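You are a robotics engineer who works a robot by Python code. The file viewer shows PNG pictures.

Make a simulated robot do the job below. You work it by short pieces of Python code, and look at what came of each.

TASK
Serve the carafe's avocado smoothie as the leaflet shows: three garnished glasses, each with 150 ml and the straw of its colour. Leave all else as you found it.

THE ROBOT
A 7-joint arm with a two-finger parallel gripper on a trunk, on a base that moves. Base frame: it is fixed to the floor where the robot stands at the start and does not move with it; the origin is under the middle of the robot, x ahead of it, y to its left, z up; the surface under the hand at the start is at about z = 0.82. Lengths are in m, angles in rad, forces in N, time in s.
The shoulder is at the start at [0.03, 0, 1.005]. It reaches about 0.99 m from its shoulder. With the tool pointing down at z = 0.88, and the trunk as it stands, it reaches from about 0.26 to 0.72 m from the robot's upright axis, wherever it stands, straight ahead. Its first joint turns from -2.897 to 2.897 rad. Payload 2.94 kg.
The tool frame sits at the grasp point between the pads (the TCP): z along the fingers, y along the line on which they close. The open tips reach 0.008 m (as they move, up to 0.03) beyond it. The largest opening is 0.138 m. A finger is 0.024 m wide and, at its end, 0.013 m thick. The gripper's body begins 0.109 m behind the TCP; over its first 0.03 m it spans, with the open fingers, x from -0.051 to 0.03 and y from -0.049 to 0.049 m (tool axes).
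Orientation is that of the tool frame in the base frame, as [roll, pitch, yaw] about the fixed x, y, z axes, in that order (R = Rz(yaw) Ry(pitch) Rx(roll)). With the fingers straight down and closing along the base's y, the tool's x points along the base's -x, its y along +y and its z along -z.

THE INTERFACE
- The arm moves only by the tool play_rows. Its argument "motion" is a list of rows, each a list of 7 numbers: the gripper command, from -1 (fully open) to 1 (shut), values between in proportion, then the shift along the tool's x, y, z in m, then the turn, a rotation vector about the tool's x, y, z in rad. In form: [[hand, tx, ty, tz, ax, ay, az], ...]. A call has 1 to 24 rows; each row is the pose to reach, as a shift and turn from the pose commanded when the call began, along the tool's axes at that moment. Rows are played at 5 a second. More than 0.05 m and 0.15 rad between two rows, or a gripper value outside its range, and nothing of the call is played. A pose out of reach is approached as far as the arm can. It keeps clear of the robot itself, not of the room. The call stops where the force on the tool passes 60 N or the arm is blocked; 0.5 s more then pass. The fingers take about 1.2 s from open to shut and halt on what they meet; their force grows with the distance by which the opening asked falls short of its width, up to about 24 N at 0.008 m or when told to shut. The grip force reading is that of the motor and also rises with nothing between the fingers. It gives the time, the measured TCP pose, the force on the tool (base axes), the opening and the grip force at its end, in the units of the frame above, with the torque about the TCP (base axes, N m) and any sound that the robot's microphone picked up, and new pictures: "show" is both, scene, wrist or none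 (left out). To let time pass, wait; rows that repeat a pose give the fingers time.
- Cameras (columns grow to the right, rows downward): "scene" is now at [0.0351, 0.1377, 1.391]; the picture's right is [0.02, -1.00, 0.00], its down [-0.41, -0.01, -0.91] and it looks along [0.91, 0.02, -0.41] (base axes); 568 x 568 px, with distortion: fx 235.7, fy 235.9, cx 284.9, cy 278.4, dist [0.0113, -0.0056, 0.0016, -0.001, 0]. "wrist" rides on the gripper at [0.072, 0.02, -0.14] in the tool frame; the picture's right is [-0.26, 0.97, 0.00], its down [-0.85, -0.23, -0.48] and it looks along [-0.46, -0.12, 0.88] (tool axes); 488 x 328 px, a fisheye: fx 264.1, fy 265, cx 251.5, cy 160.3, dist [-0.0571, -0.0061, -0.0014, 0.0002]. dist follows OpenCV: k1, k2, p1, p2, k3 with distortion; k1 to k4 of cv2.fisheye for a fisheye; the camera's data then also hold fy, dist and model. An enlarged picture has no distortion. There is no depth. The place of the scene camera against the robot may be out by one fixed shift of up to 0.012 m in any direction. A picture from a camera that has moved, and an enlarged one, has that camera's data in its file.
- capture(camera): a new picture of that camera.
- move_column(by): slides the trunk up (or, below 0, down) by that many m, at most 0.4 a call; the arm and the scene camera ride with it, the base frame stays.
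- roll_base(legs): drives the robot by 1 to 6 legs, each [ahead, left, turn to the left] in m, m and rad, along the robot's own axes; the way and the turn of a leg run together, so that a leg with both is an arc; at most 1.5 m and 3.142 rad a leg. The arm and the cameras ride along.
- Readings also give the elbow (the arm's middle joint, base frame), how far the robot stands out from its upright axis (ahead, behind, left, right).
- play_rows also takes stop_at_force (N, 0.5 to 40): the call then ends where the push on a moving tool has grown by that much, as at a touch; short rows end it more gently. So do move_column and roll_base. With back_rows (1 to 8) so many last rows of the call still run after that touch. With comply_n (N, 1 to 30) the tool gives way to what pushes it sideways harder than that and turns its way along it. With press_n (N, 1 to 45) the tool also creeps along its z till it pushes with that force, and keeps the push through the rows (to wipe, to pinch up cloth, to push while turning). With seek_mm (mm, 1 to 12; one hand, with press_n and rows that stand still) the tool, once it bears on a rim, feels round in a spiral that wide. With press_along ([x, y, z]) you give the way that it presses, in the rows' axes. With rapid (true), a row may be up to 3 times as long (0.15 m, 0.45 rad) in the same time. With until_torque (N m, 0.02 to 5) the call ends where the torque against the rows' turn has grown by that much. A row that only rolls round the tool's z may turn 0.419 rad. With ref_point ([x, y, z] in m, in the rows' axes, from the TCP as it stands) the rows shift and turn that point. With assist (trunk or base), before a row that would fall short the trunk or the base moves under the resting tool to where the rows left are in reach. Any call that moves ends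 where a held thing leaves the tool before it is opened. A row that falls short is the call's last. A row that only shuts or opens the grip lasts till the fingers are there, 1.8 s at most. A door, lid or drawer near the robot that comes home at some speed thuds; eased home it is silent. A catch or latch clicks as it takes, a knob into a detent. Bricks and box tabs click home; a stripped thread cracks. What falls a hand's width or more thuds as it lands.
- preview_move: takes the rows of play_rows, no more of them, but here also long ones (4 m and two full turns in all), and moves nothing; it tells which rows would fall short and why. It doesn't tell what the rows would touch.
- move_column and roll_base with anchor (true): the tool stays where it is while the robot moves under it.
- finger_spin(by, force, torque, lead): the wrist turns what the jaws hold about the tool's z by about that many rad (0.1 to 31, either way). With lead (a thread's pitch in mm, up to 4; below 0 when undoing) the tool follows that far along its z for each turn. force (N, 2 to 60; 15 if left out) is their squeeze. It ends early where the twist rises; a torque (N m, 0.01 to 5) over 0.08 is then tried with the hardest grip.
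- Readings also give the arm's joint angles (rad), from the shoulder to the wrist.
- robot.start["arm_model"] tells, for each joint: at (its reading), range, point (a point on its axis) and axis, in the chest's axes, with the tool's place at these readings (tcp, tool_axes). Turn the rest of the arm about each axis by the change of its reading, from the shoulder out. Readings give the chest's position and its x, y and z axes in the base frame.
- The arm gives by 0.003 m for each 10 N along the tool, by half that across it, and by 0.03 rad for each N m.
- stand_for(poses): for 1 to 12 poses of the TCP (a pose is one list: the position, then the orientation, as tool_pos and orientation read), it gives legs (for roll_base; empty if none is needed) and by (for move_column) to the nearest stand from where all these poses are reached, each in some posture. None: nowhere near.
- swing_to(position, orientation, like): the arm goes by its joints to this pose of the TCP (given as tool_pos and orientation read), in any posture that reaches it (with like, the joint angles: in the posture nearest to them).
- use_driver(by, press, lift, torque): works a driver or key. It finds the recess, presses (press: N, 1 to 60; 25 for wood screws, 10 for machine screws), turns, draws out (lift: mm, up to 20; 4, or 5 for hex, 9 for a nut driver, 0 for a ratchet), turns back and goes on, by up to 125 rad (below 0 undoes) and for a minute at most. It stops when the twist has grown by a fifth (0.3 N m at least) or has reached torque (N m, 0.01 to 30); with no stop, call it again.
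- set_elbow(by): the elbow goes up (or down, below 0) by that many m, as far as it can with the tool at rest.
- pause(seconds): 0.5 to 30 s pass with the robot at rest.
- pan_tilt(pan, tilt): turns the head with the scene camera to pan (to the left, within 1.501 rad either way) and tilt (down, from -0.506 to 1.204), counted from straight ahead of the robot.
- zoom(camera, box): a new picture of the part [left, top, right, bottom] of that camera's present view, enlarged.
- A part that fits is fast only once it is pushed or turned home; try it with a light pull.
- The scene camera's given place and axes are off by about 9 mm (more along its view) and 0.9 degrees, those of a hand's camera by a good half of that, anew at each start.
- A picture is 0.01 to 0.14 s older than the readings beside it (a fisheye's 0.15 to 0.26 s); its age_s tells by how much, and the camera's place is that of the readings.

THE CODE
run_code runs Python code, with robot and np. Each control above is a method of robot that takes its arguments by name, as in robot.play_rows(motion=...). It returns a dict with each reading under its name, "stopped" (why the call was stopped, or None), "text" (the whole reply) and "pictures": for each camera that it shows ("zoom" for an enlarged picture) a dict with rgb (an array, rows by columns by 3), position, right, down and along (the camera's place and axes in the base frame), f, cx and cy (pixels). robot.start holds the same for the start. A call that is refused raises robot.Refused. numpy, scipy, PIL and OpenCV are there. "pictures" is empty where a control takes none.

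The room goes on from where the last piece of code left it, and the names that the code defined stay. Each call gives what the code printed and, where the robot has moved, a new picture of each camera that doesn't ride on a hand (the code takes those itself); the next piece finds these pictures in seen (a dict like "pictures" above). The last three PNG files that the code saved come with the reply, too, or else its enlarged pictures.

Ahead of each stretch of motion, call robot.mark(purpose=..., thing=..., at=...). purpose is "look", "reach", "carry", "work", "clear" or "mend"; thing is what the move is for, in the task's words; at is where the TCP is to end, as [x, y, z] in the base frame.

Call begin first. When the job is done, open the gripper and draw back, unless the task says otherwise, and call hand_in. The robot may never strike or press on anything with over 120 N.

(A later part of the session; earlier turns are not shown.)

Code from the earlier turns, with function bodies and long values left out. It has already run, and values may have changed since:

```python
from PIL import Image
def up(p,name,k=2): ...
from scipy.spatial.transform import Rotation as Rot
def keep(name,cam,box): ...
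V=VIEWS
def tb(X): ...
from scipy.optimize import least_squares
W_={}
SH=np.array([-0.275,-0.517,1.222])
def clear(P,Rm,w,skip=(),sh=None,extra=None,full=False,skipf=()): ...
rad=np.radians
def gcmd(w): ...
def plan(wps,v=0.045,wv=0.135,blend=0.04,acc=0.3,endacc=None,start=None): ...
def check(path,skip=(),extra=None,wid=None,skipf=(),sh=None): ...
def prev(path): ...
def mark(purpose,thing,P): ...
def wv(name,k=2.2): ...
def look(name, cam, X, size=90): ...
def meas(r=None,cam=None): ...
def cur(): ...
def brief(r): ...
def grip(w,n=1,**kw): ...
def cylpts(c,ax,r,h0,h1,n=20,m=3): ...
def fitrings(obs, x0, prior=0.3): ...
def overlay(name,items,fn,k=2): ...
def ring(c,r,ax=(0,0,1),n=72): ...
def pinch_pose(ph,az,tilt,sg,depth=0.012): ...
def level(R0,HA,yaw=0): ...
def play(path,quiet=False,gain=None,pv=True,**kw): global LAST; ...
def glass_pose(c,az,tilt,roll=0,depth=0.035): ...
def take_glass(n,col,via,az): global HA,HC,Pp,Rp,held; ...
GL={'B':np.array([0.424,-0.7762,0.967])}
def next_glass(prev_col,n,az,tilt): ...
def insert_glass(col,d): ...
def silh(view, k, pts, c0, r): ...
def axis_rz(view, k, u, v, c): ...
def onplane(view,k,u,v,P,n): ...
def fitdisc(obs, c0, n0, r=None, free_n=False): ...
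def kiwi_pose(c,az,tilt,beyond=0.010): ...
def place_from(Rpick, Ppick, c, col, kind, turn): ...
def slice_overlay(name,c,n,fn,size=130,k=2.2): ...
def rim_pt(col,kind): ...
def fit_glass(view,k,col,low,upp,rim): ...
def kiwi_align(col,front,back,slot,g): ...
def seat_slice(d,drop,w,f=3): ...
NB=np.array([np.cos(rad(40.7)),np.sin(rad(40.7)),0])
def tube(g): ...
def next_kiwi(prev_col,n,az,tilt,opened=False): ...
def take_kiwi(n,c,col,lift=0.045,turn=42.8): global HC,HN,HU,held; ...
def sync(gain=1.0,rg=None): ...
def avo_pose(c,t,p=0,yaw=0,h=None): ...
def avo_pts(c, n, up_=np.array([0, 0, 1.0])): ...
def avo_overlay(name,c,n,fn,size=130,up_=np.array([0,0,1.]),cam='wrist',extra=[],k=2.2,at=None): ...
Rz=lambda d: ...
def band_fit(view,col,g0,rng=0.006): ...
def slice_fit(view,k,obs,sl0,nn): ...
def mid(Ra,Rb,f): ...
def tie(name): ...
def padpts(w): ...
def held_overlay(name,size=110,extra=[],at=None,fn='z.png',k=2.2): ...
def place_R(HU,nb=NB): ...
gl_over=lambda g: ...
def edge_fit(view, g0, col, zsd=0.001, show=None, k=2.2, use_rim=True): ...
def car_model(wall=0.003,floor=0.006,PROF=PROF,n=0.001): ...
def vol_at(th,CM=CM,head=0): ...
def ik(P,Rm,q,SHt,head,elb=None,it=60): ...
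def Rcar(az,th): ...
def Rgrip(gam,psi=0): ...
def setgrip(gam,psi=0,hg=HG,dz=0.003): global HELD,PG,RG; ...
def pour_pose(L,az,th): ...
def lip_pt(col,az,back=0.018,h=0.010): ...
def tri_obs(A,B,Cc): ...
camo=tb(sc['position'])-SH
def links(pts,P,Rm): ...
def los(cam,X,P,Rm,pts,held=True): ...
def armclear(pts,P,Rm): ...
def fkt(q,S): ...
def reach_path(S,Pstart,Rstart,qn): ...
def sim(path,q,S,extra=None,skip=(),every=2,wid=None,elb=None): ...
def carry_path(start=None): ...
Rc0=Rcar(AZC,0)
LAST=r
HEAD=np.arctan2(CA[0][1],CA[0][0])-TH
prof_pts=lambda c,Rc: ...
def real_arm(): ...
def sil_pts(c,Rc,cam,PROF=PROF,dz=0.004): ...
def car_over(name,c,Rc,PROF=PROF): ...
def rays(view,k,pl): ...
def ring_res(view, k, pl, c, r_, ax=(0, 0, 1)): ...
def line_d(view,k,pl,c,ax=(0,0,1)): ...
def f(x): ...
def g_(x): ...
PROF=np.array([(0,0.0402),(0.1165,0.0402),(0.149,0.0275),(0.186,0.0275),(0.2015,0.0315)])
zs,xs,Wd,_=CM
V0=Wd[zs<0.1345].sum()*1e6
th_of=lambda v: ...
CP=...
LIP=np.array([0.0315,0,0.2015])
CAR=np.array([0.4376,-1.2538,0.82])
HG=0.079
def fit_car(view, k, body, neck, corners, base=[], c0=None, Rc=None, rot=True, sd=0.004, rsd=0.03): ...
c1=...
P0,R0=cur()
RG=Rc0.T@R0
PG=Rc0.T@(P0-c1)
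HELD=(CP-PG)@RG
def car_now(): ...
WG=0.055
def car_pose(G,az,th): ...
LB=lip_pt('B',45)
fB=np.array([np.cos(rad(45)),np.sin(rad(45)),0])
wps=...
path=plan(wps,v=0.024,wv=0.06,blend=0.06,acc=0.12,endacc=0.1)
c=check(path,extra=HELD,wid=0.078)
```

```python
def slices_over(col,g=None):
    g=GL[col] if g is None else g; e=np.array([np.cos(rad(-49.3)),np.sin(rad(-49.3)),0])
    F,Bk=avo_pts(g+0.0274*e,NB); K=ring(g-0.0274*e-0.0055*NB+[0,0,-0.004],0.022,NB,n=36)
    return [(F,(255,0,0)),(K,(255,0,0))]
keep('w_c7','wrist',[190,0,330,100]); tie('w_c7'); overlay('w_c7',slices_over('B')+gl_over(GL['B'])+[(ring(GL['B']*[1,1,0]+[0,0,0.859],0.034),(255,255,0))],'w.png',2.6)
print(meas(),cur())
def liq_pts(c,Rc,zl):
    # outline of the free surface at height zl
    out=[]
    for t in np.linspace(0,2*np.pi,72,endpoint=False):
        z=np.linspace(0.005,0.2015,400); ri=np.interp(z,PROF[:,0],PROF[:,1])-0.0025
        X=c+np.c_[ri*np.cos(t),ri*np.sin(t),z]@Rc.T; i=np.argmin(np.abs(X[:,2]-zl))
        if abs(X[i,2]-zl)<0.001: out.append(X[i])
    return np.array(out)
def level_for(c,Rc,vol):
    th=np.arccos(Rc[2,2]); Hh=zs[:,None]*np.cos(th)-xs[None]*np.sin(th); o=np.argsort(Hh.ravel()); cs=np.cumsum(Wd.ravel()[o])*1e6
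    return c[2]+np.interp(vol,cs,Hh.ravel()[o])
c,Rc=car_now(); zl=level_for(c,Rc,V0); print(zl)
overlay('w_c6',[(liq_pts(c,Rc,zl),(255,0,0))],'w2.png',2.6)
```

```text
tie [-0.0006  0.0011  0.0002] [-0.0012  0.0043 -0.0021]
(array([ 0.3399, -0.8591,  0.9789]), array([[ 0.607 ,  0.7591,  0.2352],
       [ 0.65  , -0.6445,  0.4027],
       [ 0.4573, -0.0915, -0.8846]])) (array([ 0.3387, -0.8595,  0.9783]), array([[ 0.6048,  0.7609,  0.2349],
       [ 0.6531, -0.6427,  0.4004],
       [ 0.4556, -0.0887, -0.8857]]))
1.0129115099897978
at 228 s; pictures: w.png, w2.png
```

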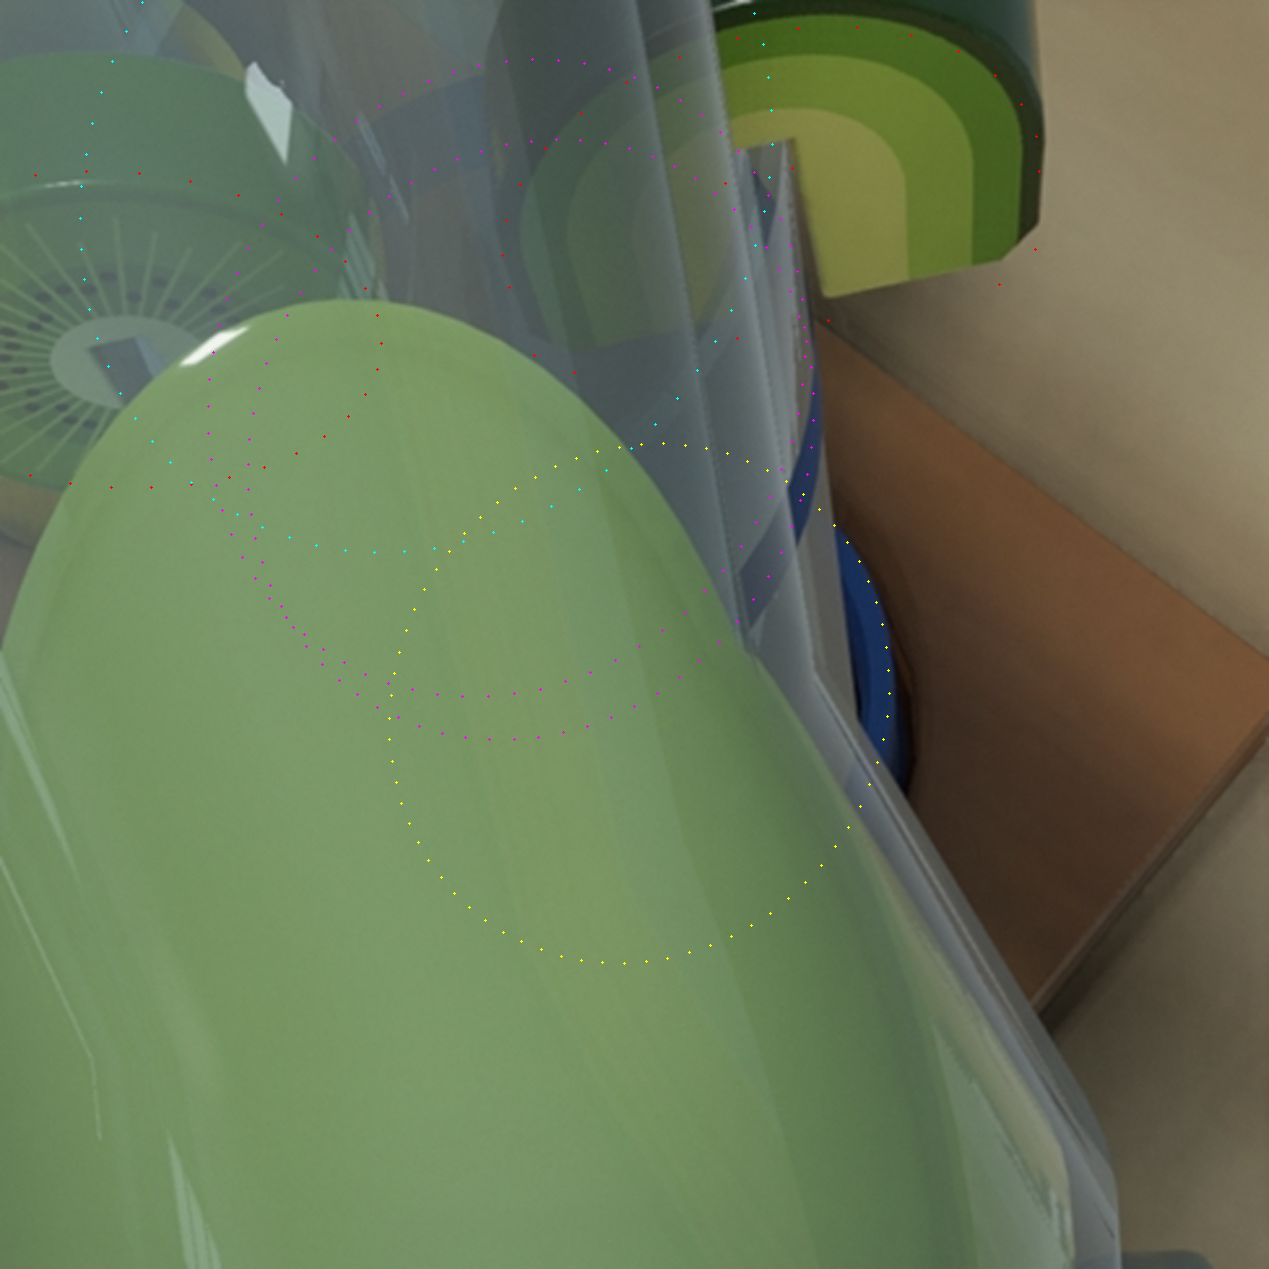

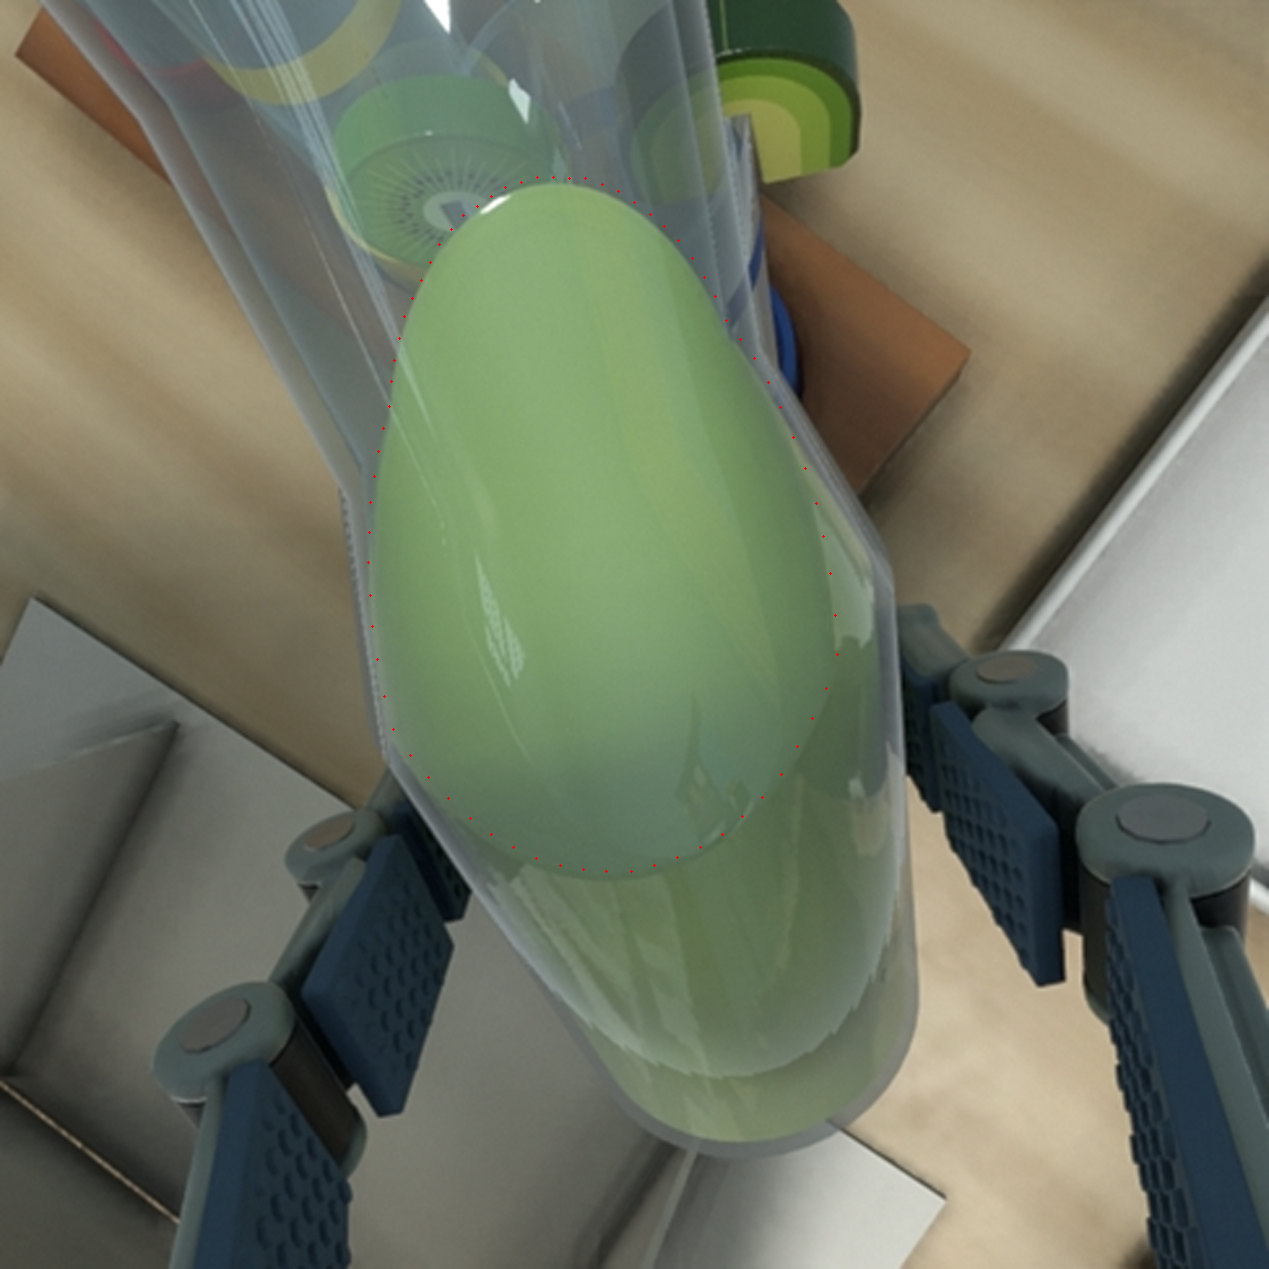

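```python
LB=lip_pt('B',45,back=0.0175,h=0.011)
mark('work','pour the smoothie into the blue glass',pour_pose(LB,45,72)[0])
wps=[pour_pose(LB+0.005*fB+[0,0,0.022],45,54)+(WG,),pour_pose(LB+[0,0,0.002],45,59)+(WG,)]
path=plan(wps,v=0.008,wv=0.03,blend=0.02,acc=0.2,endacc=0.15)
c=check(path,extra=HELD,wid=0.078); assert c>0.005
r=play(path,gain=0); print(real_arm())
def lip_now():
    P,Rm=meas(cam=robot.capture(camera='wrist')['pictures']['wrist']); Rc=Rm@RG.T; c=P-Rc@PG; return (c+Rc@LIP).round(4),round(float(np.degrees(np.arccos(Rc[2,2]))),2)
print(lip_now(),LB)
keep('w_c7','wrist',[150,0,350,140]); tie('w_c7'); c,Rc=car_now(); overlay('w_c7',slices_over('B')+gl_over(GL['B'])+[(liq_pts(c,Rc,level_for(c,Rc,V0)),(255,255,255))]+car_over('w_c7',c,Rc,PROF),'w.png',2.6)
look('s_p1','scene',GL['B']+[-0.012,-0.012,-0.005],56); overlay('s_p1',car_over('s_p1',*car_now(),PROF)+gl_over(GL['B']),'s.png',2.3)
```

```text
13 rows; reach 0.5875 clear [(0.0092, 'GB', 'held', 12), (0.013, 'AB', 'held', 12), (0.0138, 'KB', 'held', 11), (0.0267, 'leaf', 'body', 0)]
t 231.4 tcp [ 0.3252 -0.874   0.9511] w 0.0783 gf 23.7 F [-0.2, -0.7, -6.7] T [0.02, -0.03, 0.0] stopped None q [0.332, 0.82, -0.394, 1.395, 0.654, 1.084, 1.553] elbow [ 0.033 -0.779  1.375] sh z 1.1541
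   err [ 0.0007 -0.0002 -0.0001] [-0.0008  0.0025 -0.0025]
(0.059, 'leaf')
(array([ 0.4114, -0.7874,  0.9795]), 59.13) [ 0.411  -0.7866  0.978 ]
tie [0.001  0.0011 0.0007] [ 0.0017  0.0022 -0.0029]
at 232 s; pictures: scene, w.png, s.png
```

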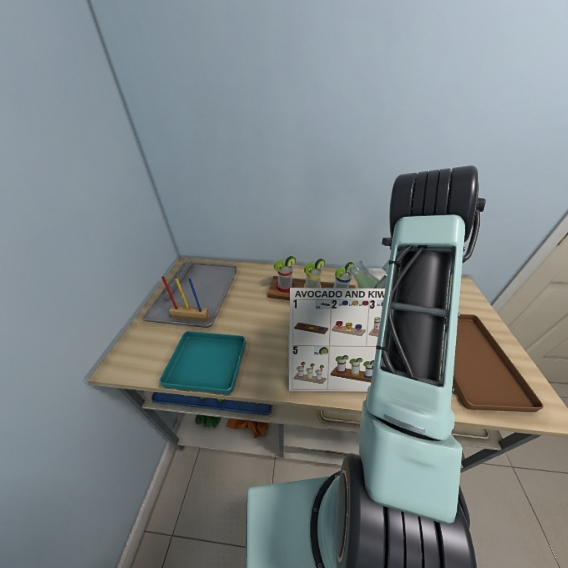

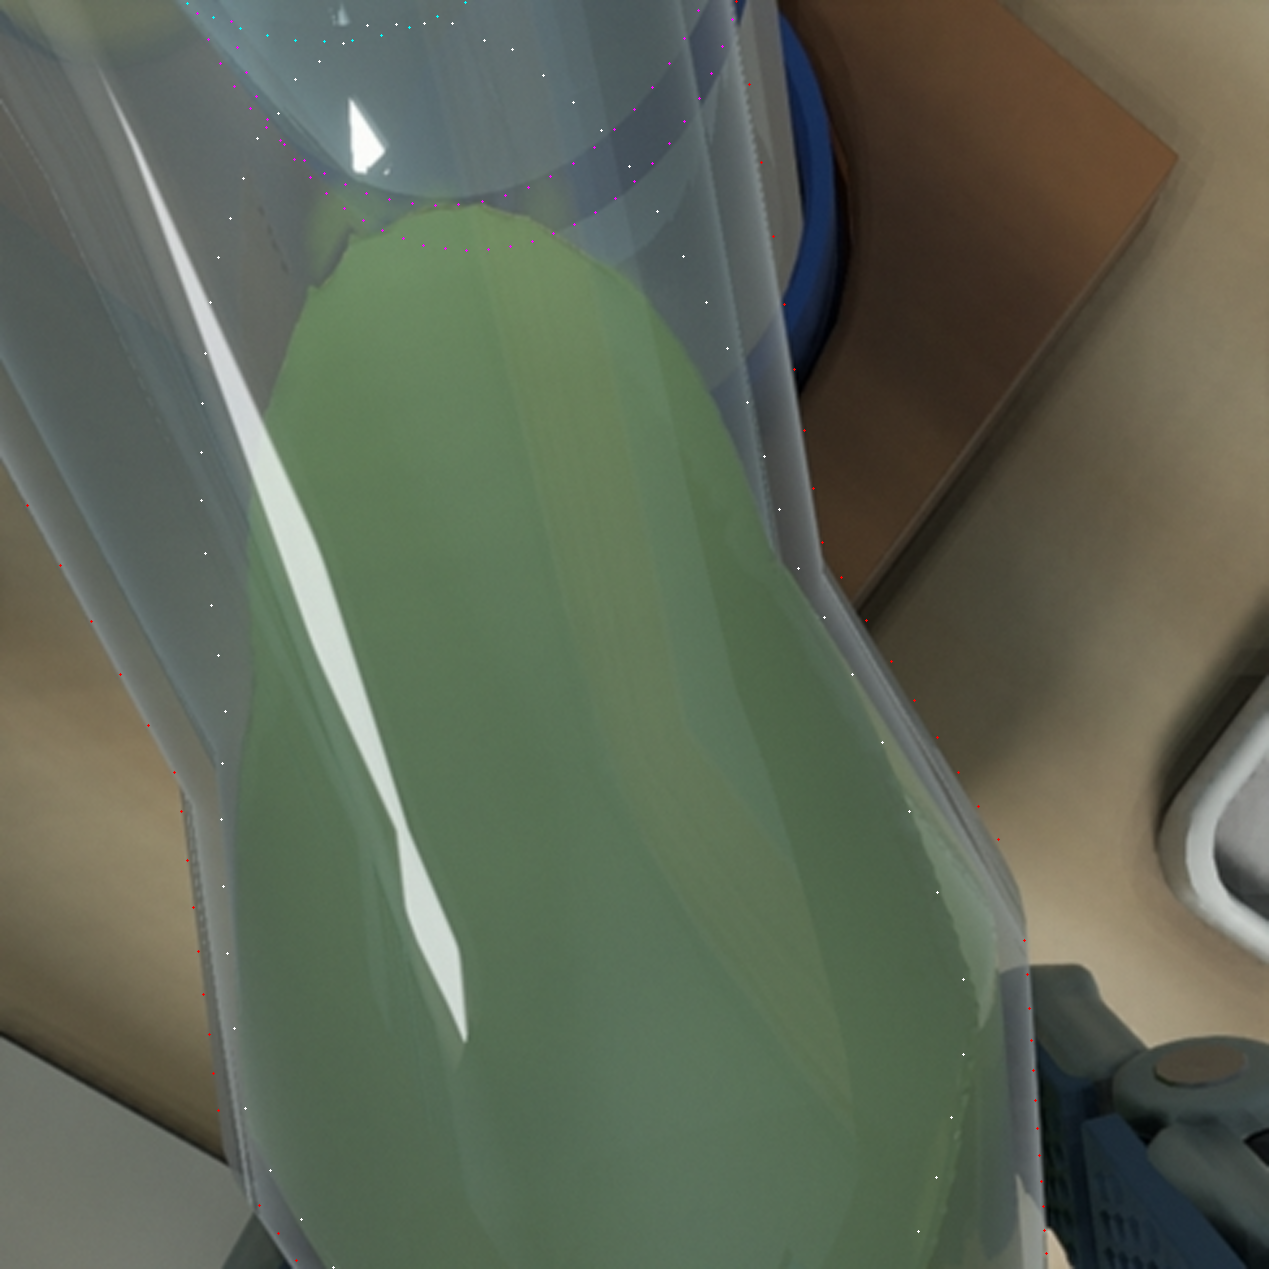

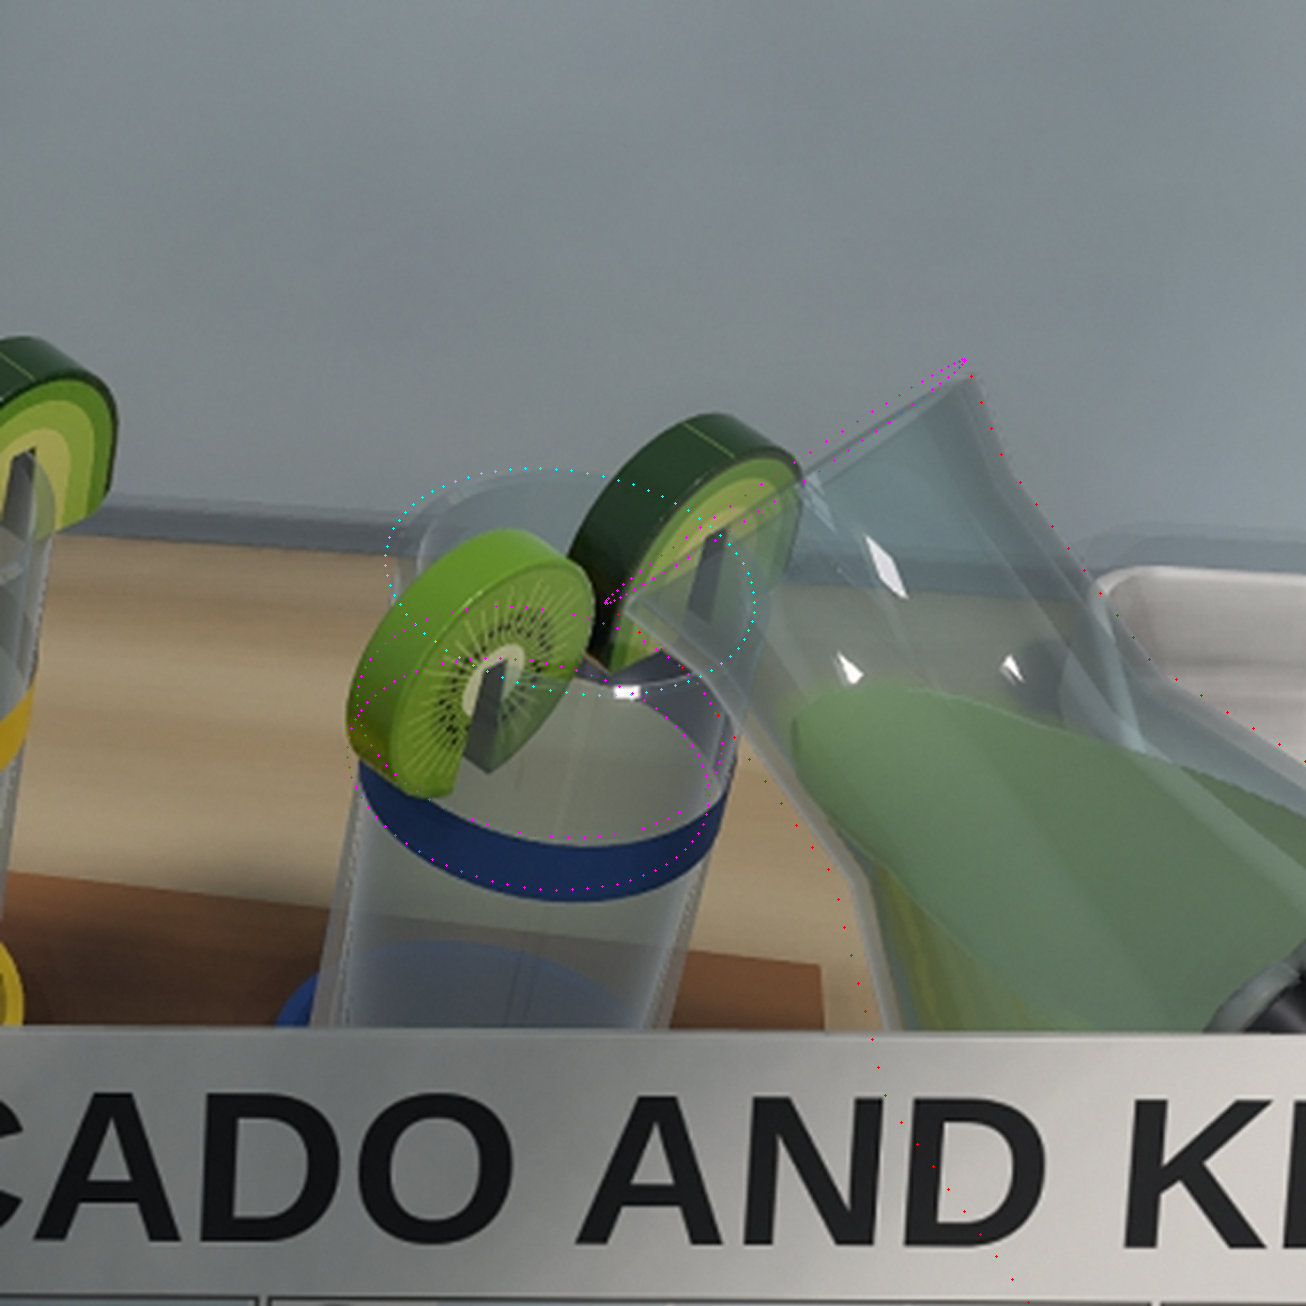

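```python
keep('w_c8','wrist',[110,0,390,280]); tie('w_c8'); c,Rc=car_now(); zl=level_for(c,Rc,V0)
overlay('w_c8',[(liq_pts(c,Rc,zl),(255,255,255)),(liq_pts(c,Rc,zl-0.004),(255,0,0))],'w.png',2.6)
look('s_p2','scene',GL['B']+[-0.04,-0.04,-0.005],80); overlay('s_p2',[(liq_pts(c,Rc,zl),(255,255,255)),(liq_pts(c,Rc,zl-0.004),(255,0,0))],'s.png',2.3)
print(V['s_p2'].keys())
```

```text
tie [0.001  0.0011 0.0006] [ 0.0015  0.0022 -0.0029]
dict_keys(['position', 'right', 'down', 'along', 'f', 'cx', 'cy', 'age_s', 'rgb', 'cam', 'tcp', 'R', 'r'])
at 232 s; pictures: w.png, s.png
```

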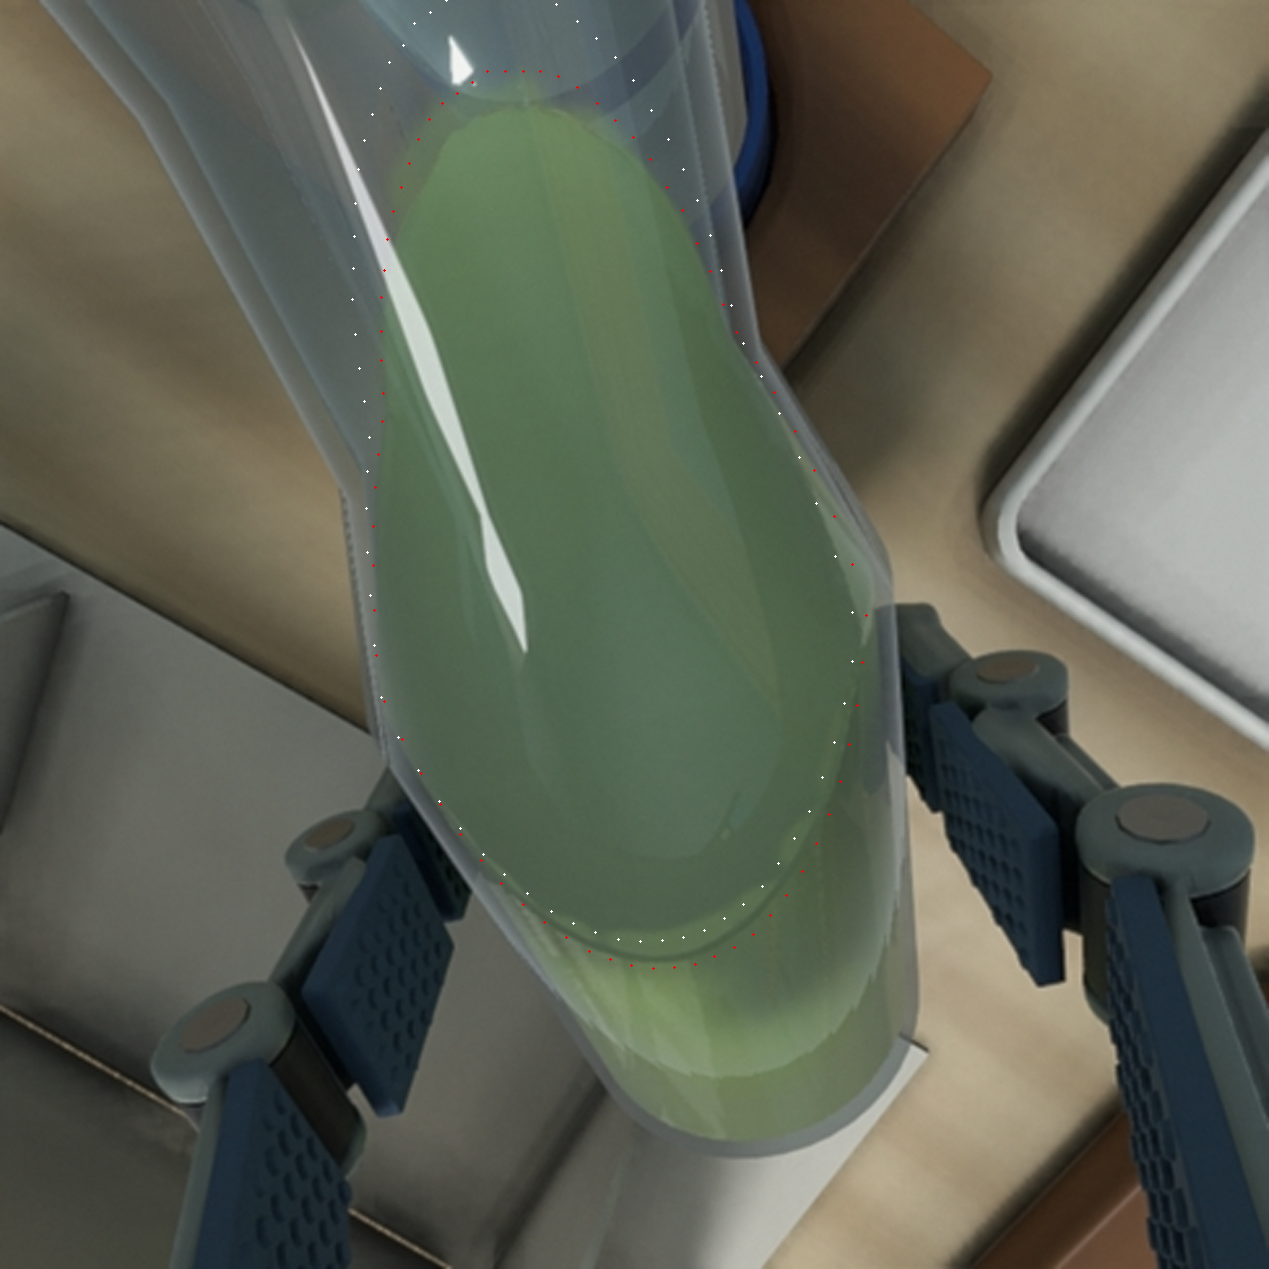

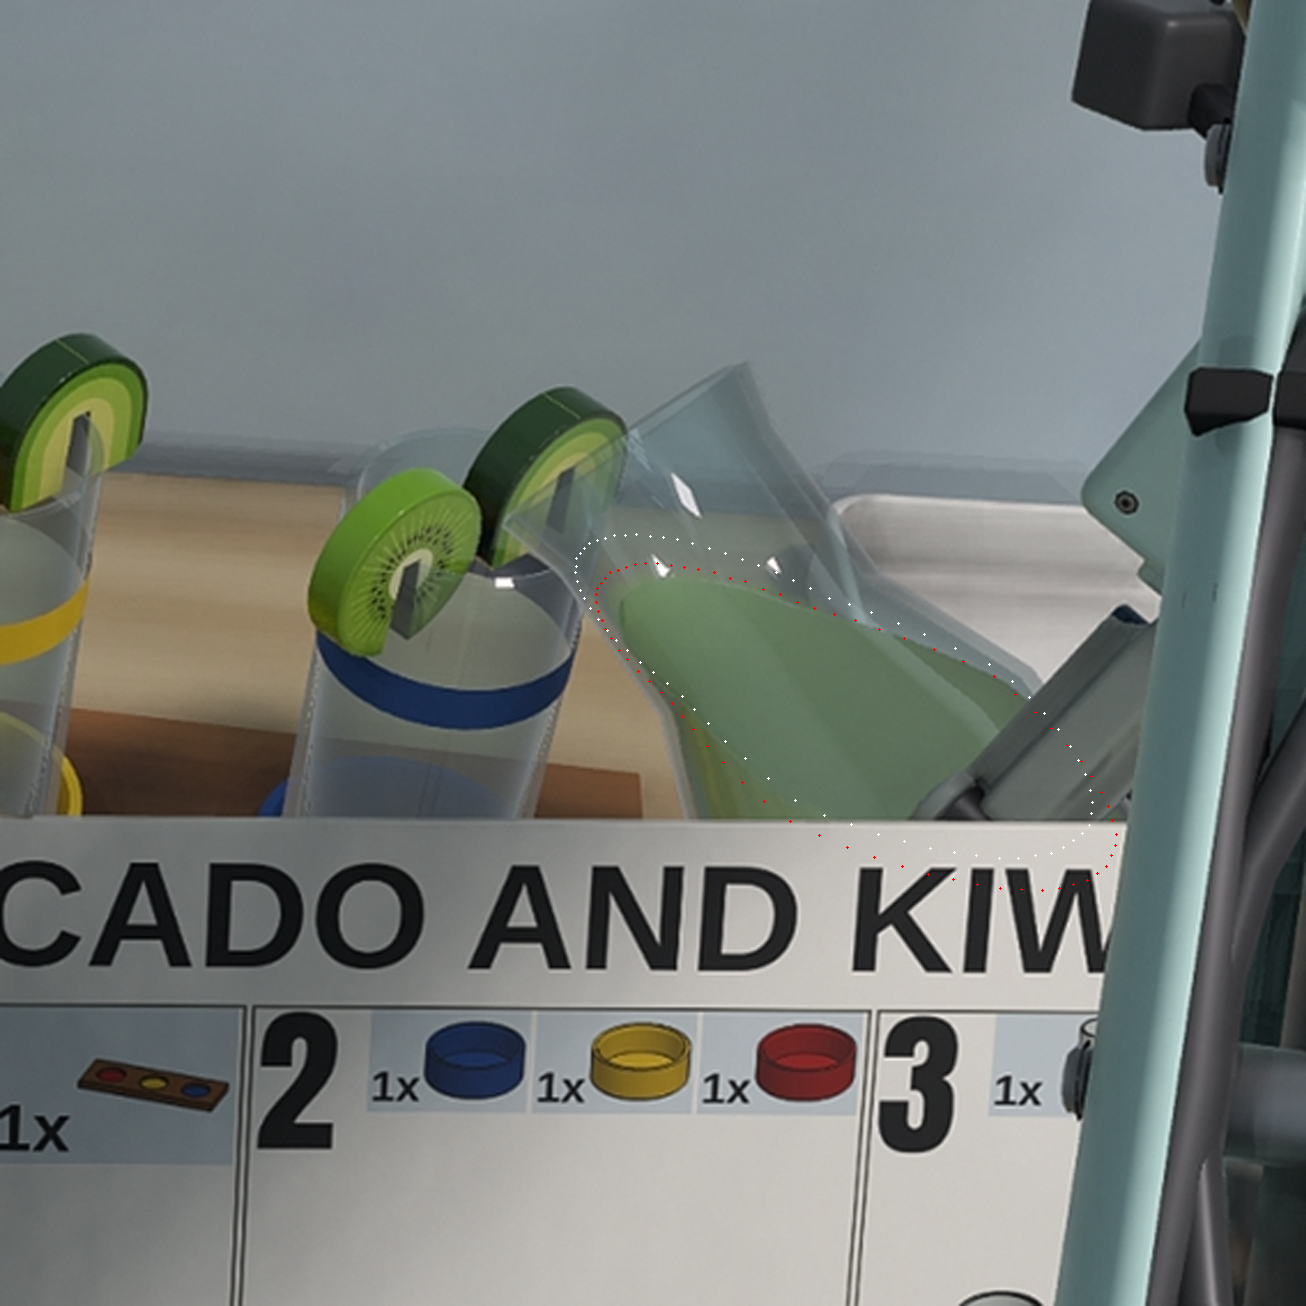

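```python
def weigh(s):
    r=robot.pause(seconds=s); F=r.get('mean force',r['contact_force']); print('t',r['clock'],'weigh',r['contact_force'],r.get('mean force'),'T',r['wrist_torque']); return r
r=weigh(4); print(r['text'])
def tilt_to(L,az,th0,th1,step,L0=None,**kw):
    n=int(np.ceil(abs(th1-th0)/step-1e-6)); L0=L if L0 is None else L0
    path=[pour_pose(L0+(L-L0)*i/n,az,th0+(th1-th0)*i/n)+(WG,) for i in range(1,n+1)]
    return play(path,gain=0,quiet=True,**kw)
r=tilt_to(LB,45,59,68,0.75,L0=LB+[0,0,0.002]); print(r['clock'],r['contact_force'])
look('s_p3','scene',GL['B']+[-0.012,-0.012,-0.012],56); up(V['s_p3'],'s.png',2.3)
keep('w_c9','wrist',[110,0,390,280]); up(V['w_c9'],'w.png',2.2)
print(lip_now())
```

```text
t 236.4 weigh [0.0, -0.6, -7.3] [-0.08, -0.12, -6.79] T [0.03, -0.01, 0.01]
clock: 236.4
tool_pos: [0.7371, -0.3647, 0.9509]
orientation: [-3.032, -0.261, 0.623]
contact_force: [0.0, -0.6, -7.3]
mean force: [-0.08, -0.12, -6.79]
wrist_torque: [0.03, -0.01, 0.01]
width: 0.0783
gripper_force: 24.1
joint angles: [0.332, 0.82, -0.394, 1.396, 0.654, 1.084, 1.553]
elbow: [0.4675, -0.216, 1.3746]
trunk travel left (down, up): [-0.374, 0.079]
robot x, y, heading: [0.1672, -0.1168, 0.014]
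stands out: [0.627, 0.283, 0.283, 0.376]
chest position: [0.1733, -0.1156, 1.1541]
chest axes: [[0.9999, 0.0102, -0.0006], [-0.0102, 0.9999, 0.0003], [0.0006, -0.0003, 1.0]]
head pan, tilt: [-0.098, 0.698]
239.2 [0.5, 0.1, -7.5]
(array([ 0.4105, -0.7864,  0.9781]), 67.76)
at 241 s; pictures: scene, s.png, w.png
```

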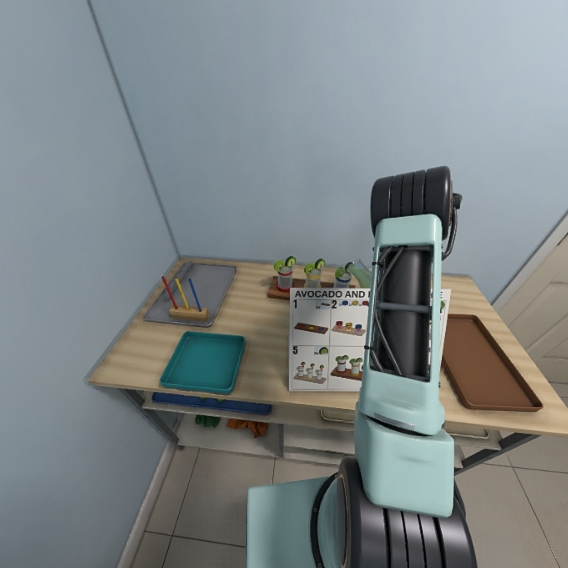

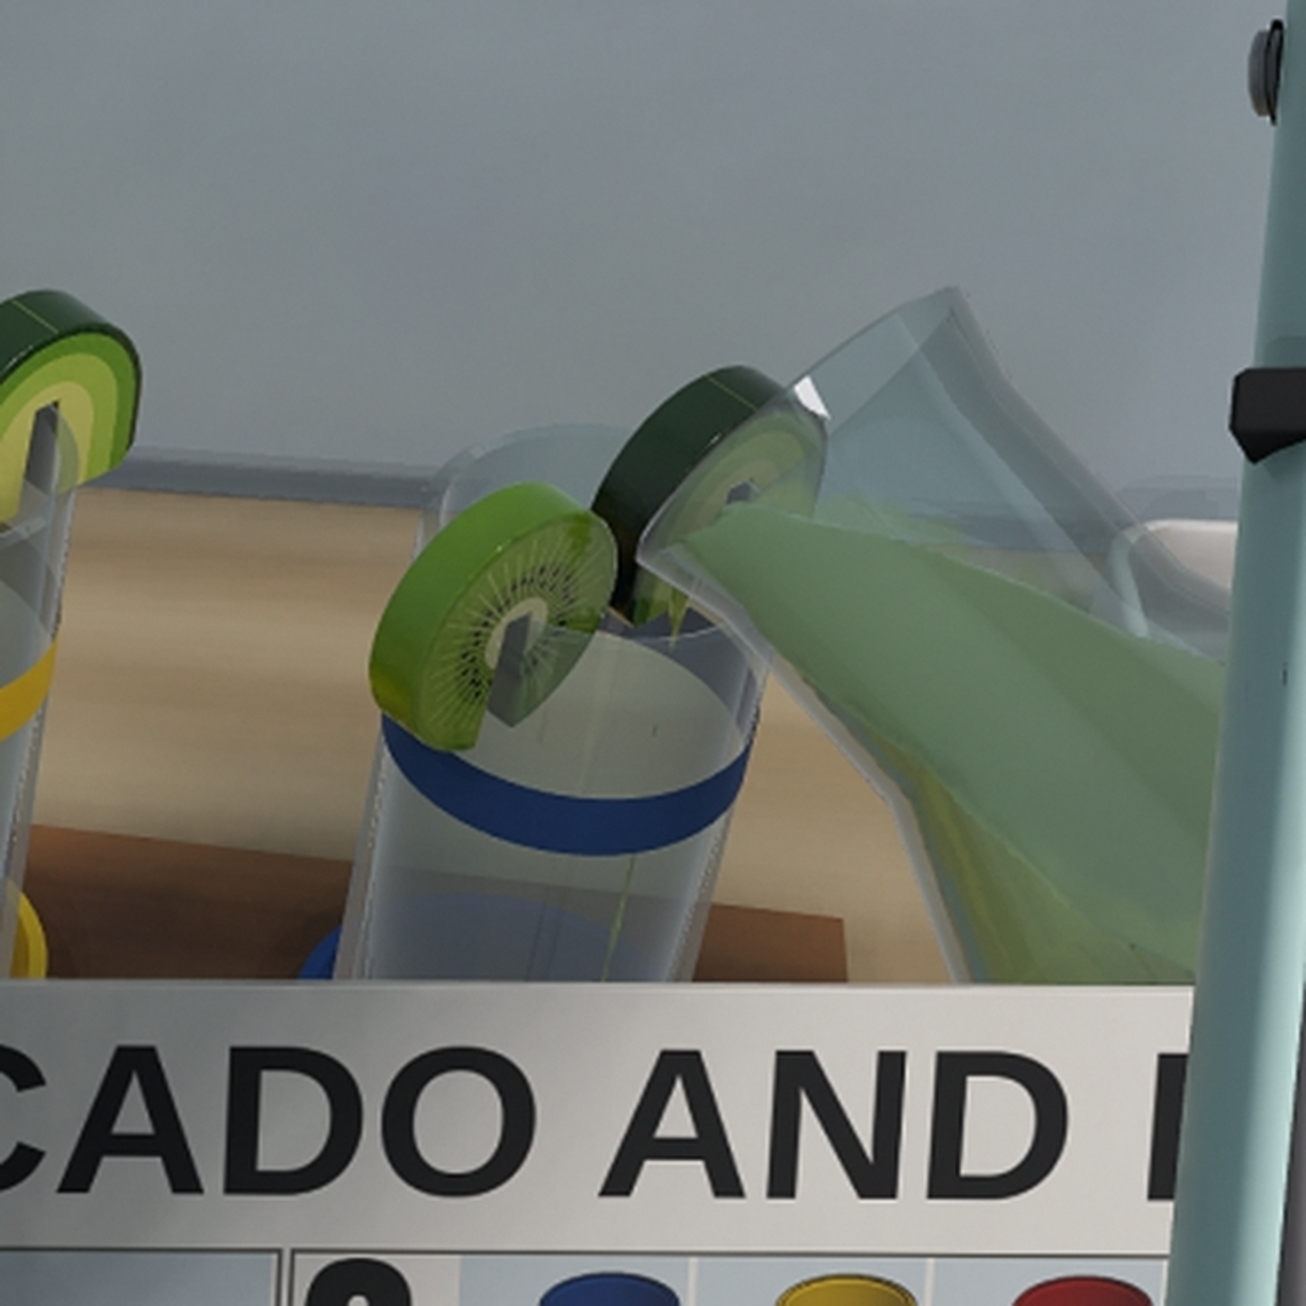

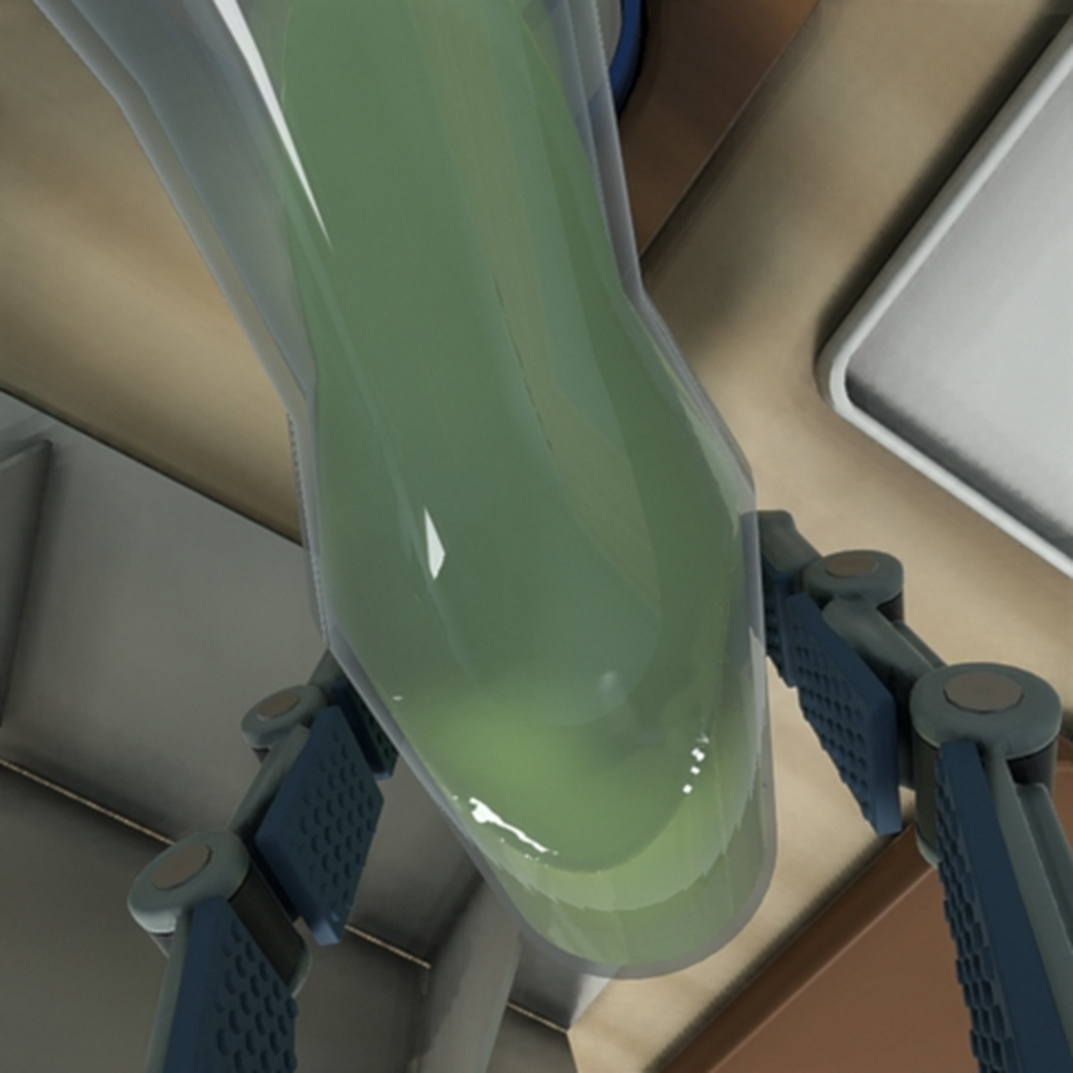

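```python
print(LAST['joint angles'],tb(LAST['elbow']))
look('s_p4','scene',GL['B']+[-0.012,-0.012,-0.012],56); up(V['s_p4'],'s.png',2.3)
q=np.array(LAST['joint angles']); P,Rm=cur()
for e_ in (0.4,0.2,0,-0.2,-0.4,-0.6,-0.8,-1.0,-1.2):
    qq,er,pts=ik(P,Rm,q,SH,HEAD,elb=e_,it=120); print(e_,qq.round(2),pts[3].round(3),los(SH+camo,GL['B']+[-0.026,0,-0.053],P,Rm,pts))
```

```text
[0.243, 0.841, -0.471, 1.3, 0.532, 1.185, 1.702] [ 0.0423 -0.7562  1.3713]
0.4 [ 0.75  0.83  0.4   1.3  -0.16  1.11  2.12] [ 0.005 -0.87   1.374] [0.097, 0.077, 0.045]
0.2 [0.64 0.8  0.2  1.3  0.   1.11 2.02] [ 0.013 -0.844  1.38 ] [0.081, 0.077, 0.045]
0 [ 0.52  0.79 -0.    1.3   0.16  1.11  1.92] [ 0.021 -0.818  1.382] [0.064, 0.077, 0.045]
-0.2 [ 0.4   0.8  -0.2   1.3   0.32  1.13  1.83] [ 0.029 -0.793  1.38 ] [0.047, 0.077, 0.045]
-0.4 [ 0.28  0.83 -0.4   1.3   0.47  1.17  1.74] [ 0.039 -0.767  1.374] [0.03, 0.077, 0.045]
-0.6 [ 0.17  0.87 -0.6   1.3   0.63  1.22  1.65] [ 0.049 -0.741  1.364] [0.01, 0.077, 0.045]
-0.8 [ 0.07  0.94 -0.8   1.3   0.79  1.29  1.56] [ 0.059 -0.716  1.347] [-0.011, 0.077, 0.045]
-1.0 [-0.01  1.03 -1.    1.3   0.96  1.38  1.49] [ 0.071 -0.692  1.324] [-0.032, 0.077, 0.045]
-1.2 [-0.08  1.14 -1.19  1.3   1.13  1.49  1.42] [ 0.082 -0.67   1.294] [-0.045, 0.077, 0.045]
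at 241 s; pictures: s.png
```

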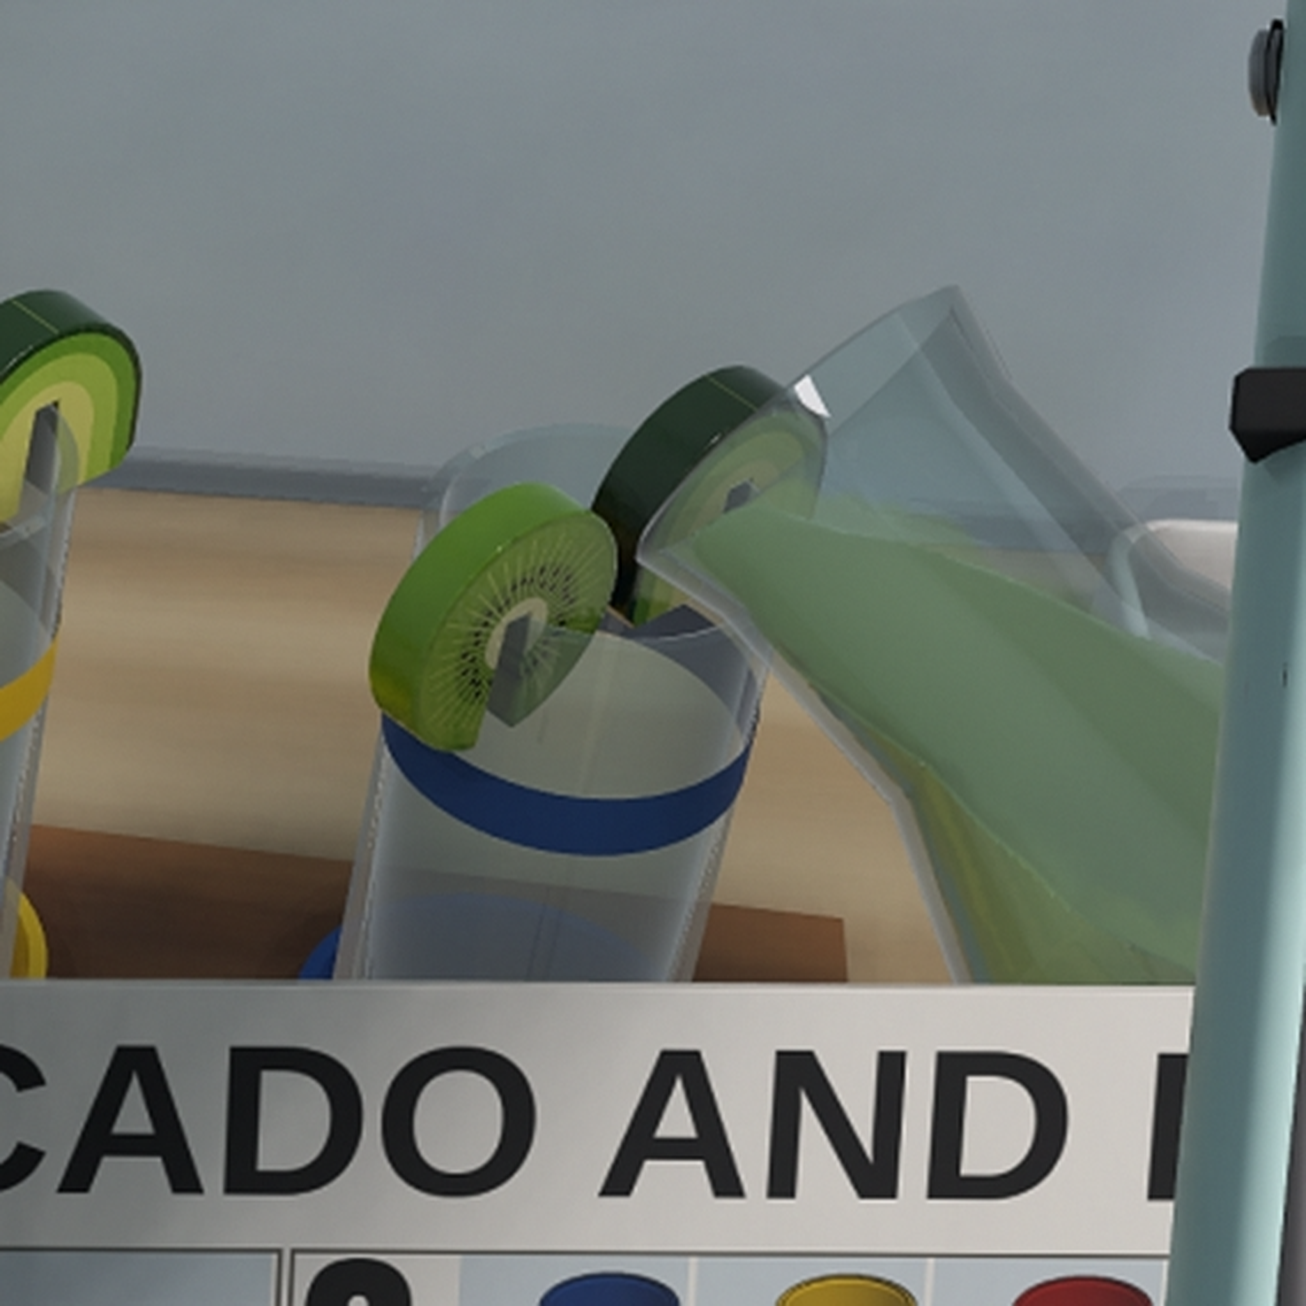

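```python
def strip(names,fn,k=1.1,crop=None):
    ims=[np.asarray(V[n]['rgb']).astype(np.uint8) for n in names]
    if crop: ims=[i[crop[1]:crop[3],crop[0]:crop[2]] for i in ims]
    im=np.concatenate(ims,1); Image.fromarray(im).resize((int(im.shape[1]*k),int(im.shape[0]*k)),Image.LANCZOS).save(fn)
r=tilt_to(LB,45,68,72,0.5); print(r['clock'],r['contact_force'],r['joint angles'])
X=GL['B']+[-0.012,-0.012,-0.02]
look('p_a','scene',X,48); look('p_b','scene',X,48)
r=weigh(2)
look('p_c','scene',X,48)
strip(['p_a','p_b','p_c'],'s.png',1.3,(80,100,480,520))
```

```text
243.0 [0.0, -0.6, -7.7] [0.209, 0.857, -0.503, 1.251, 0.482, 1.234, 1.761]
t 245.0 weigh [-0.6, 0.1, -7.3] [0.08, 0.06, -6.93] T [0.04, -0.03, -0.01]
at 245 s; pictures: scene, s.png
```

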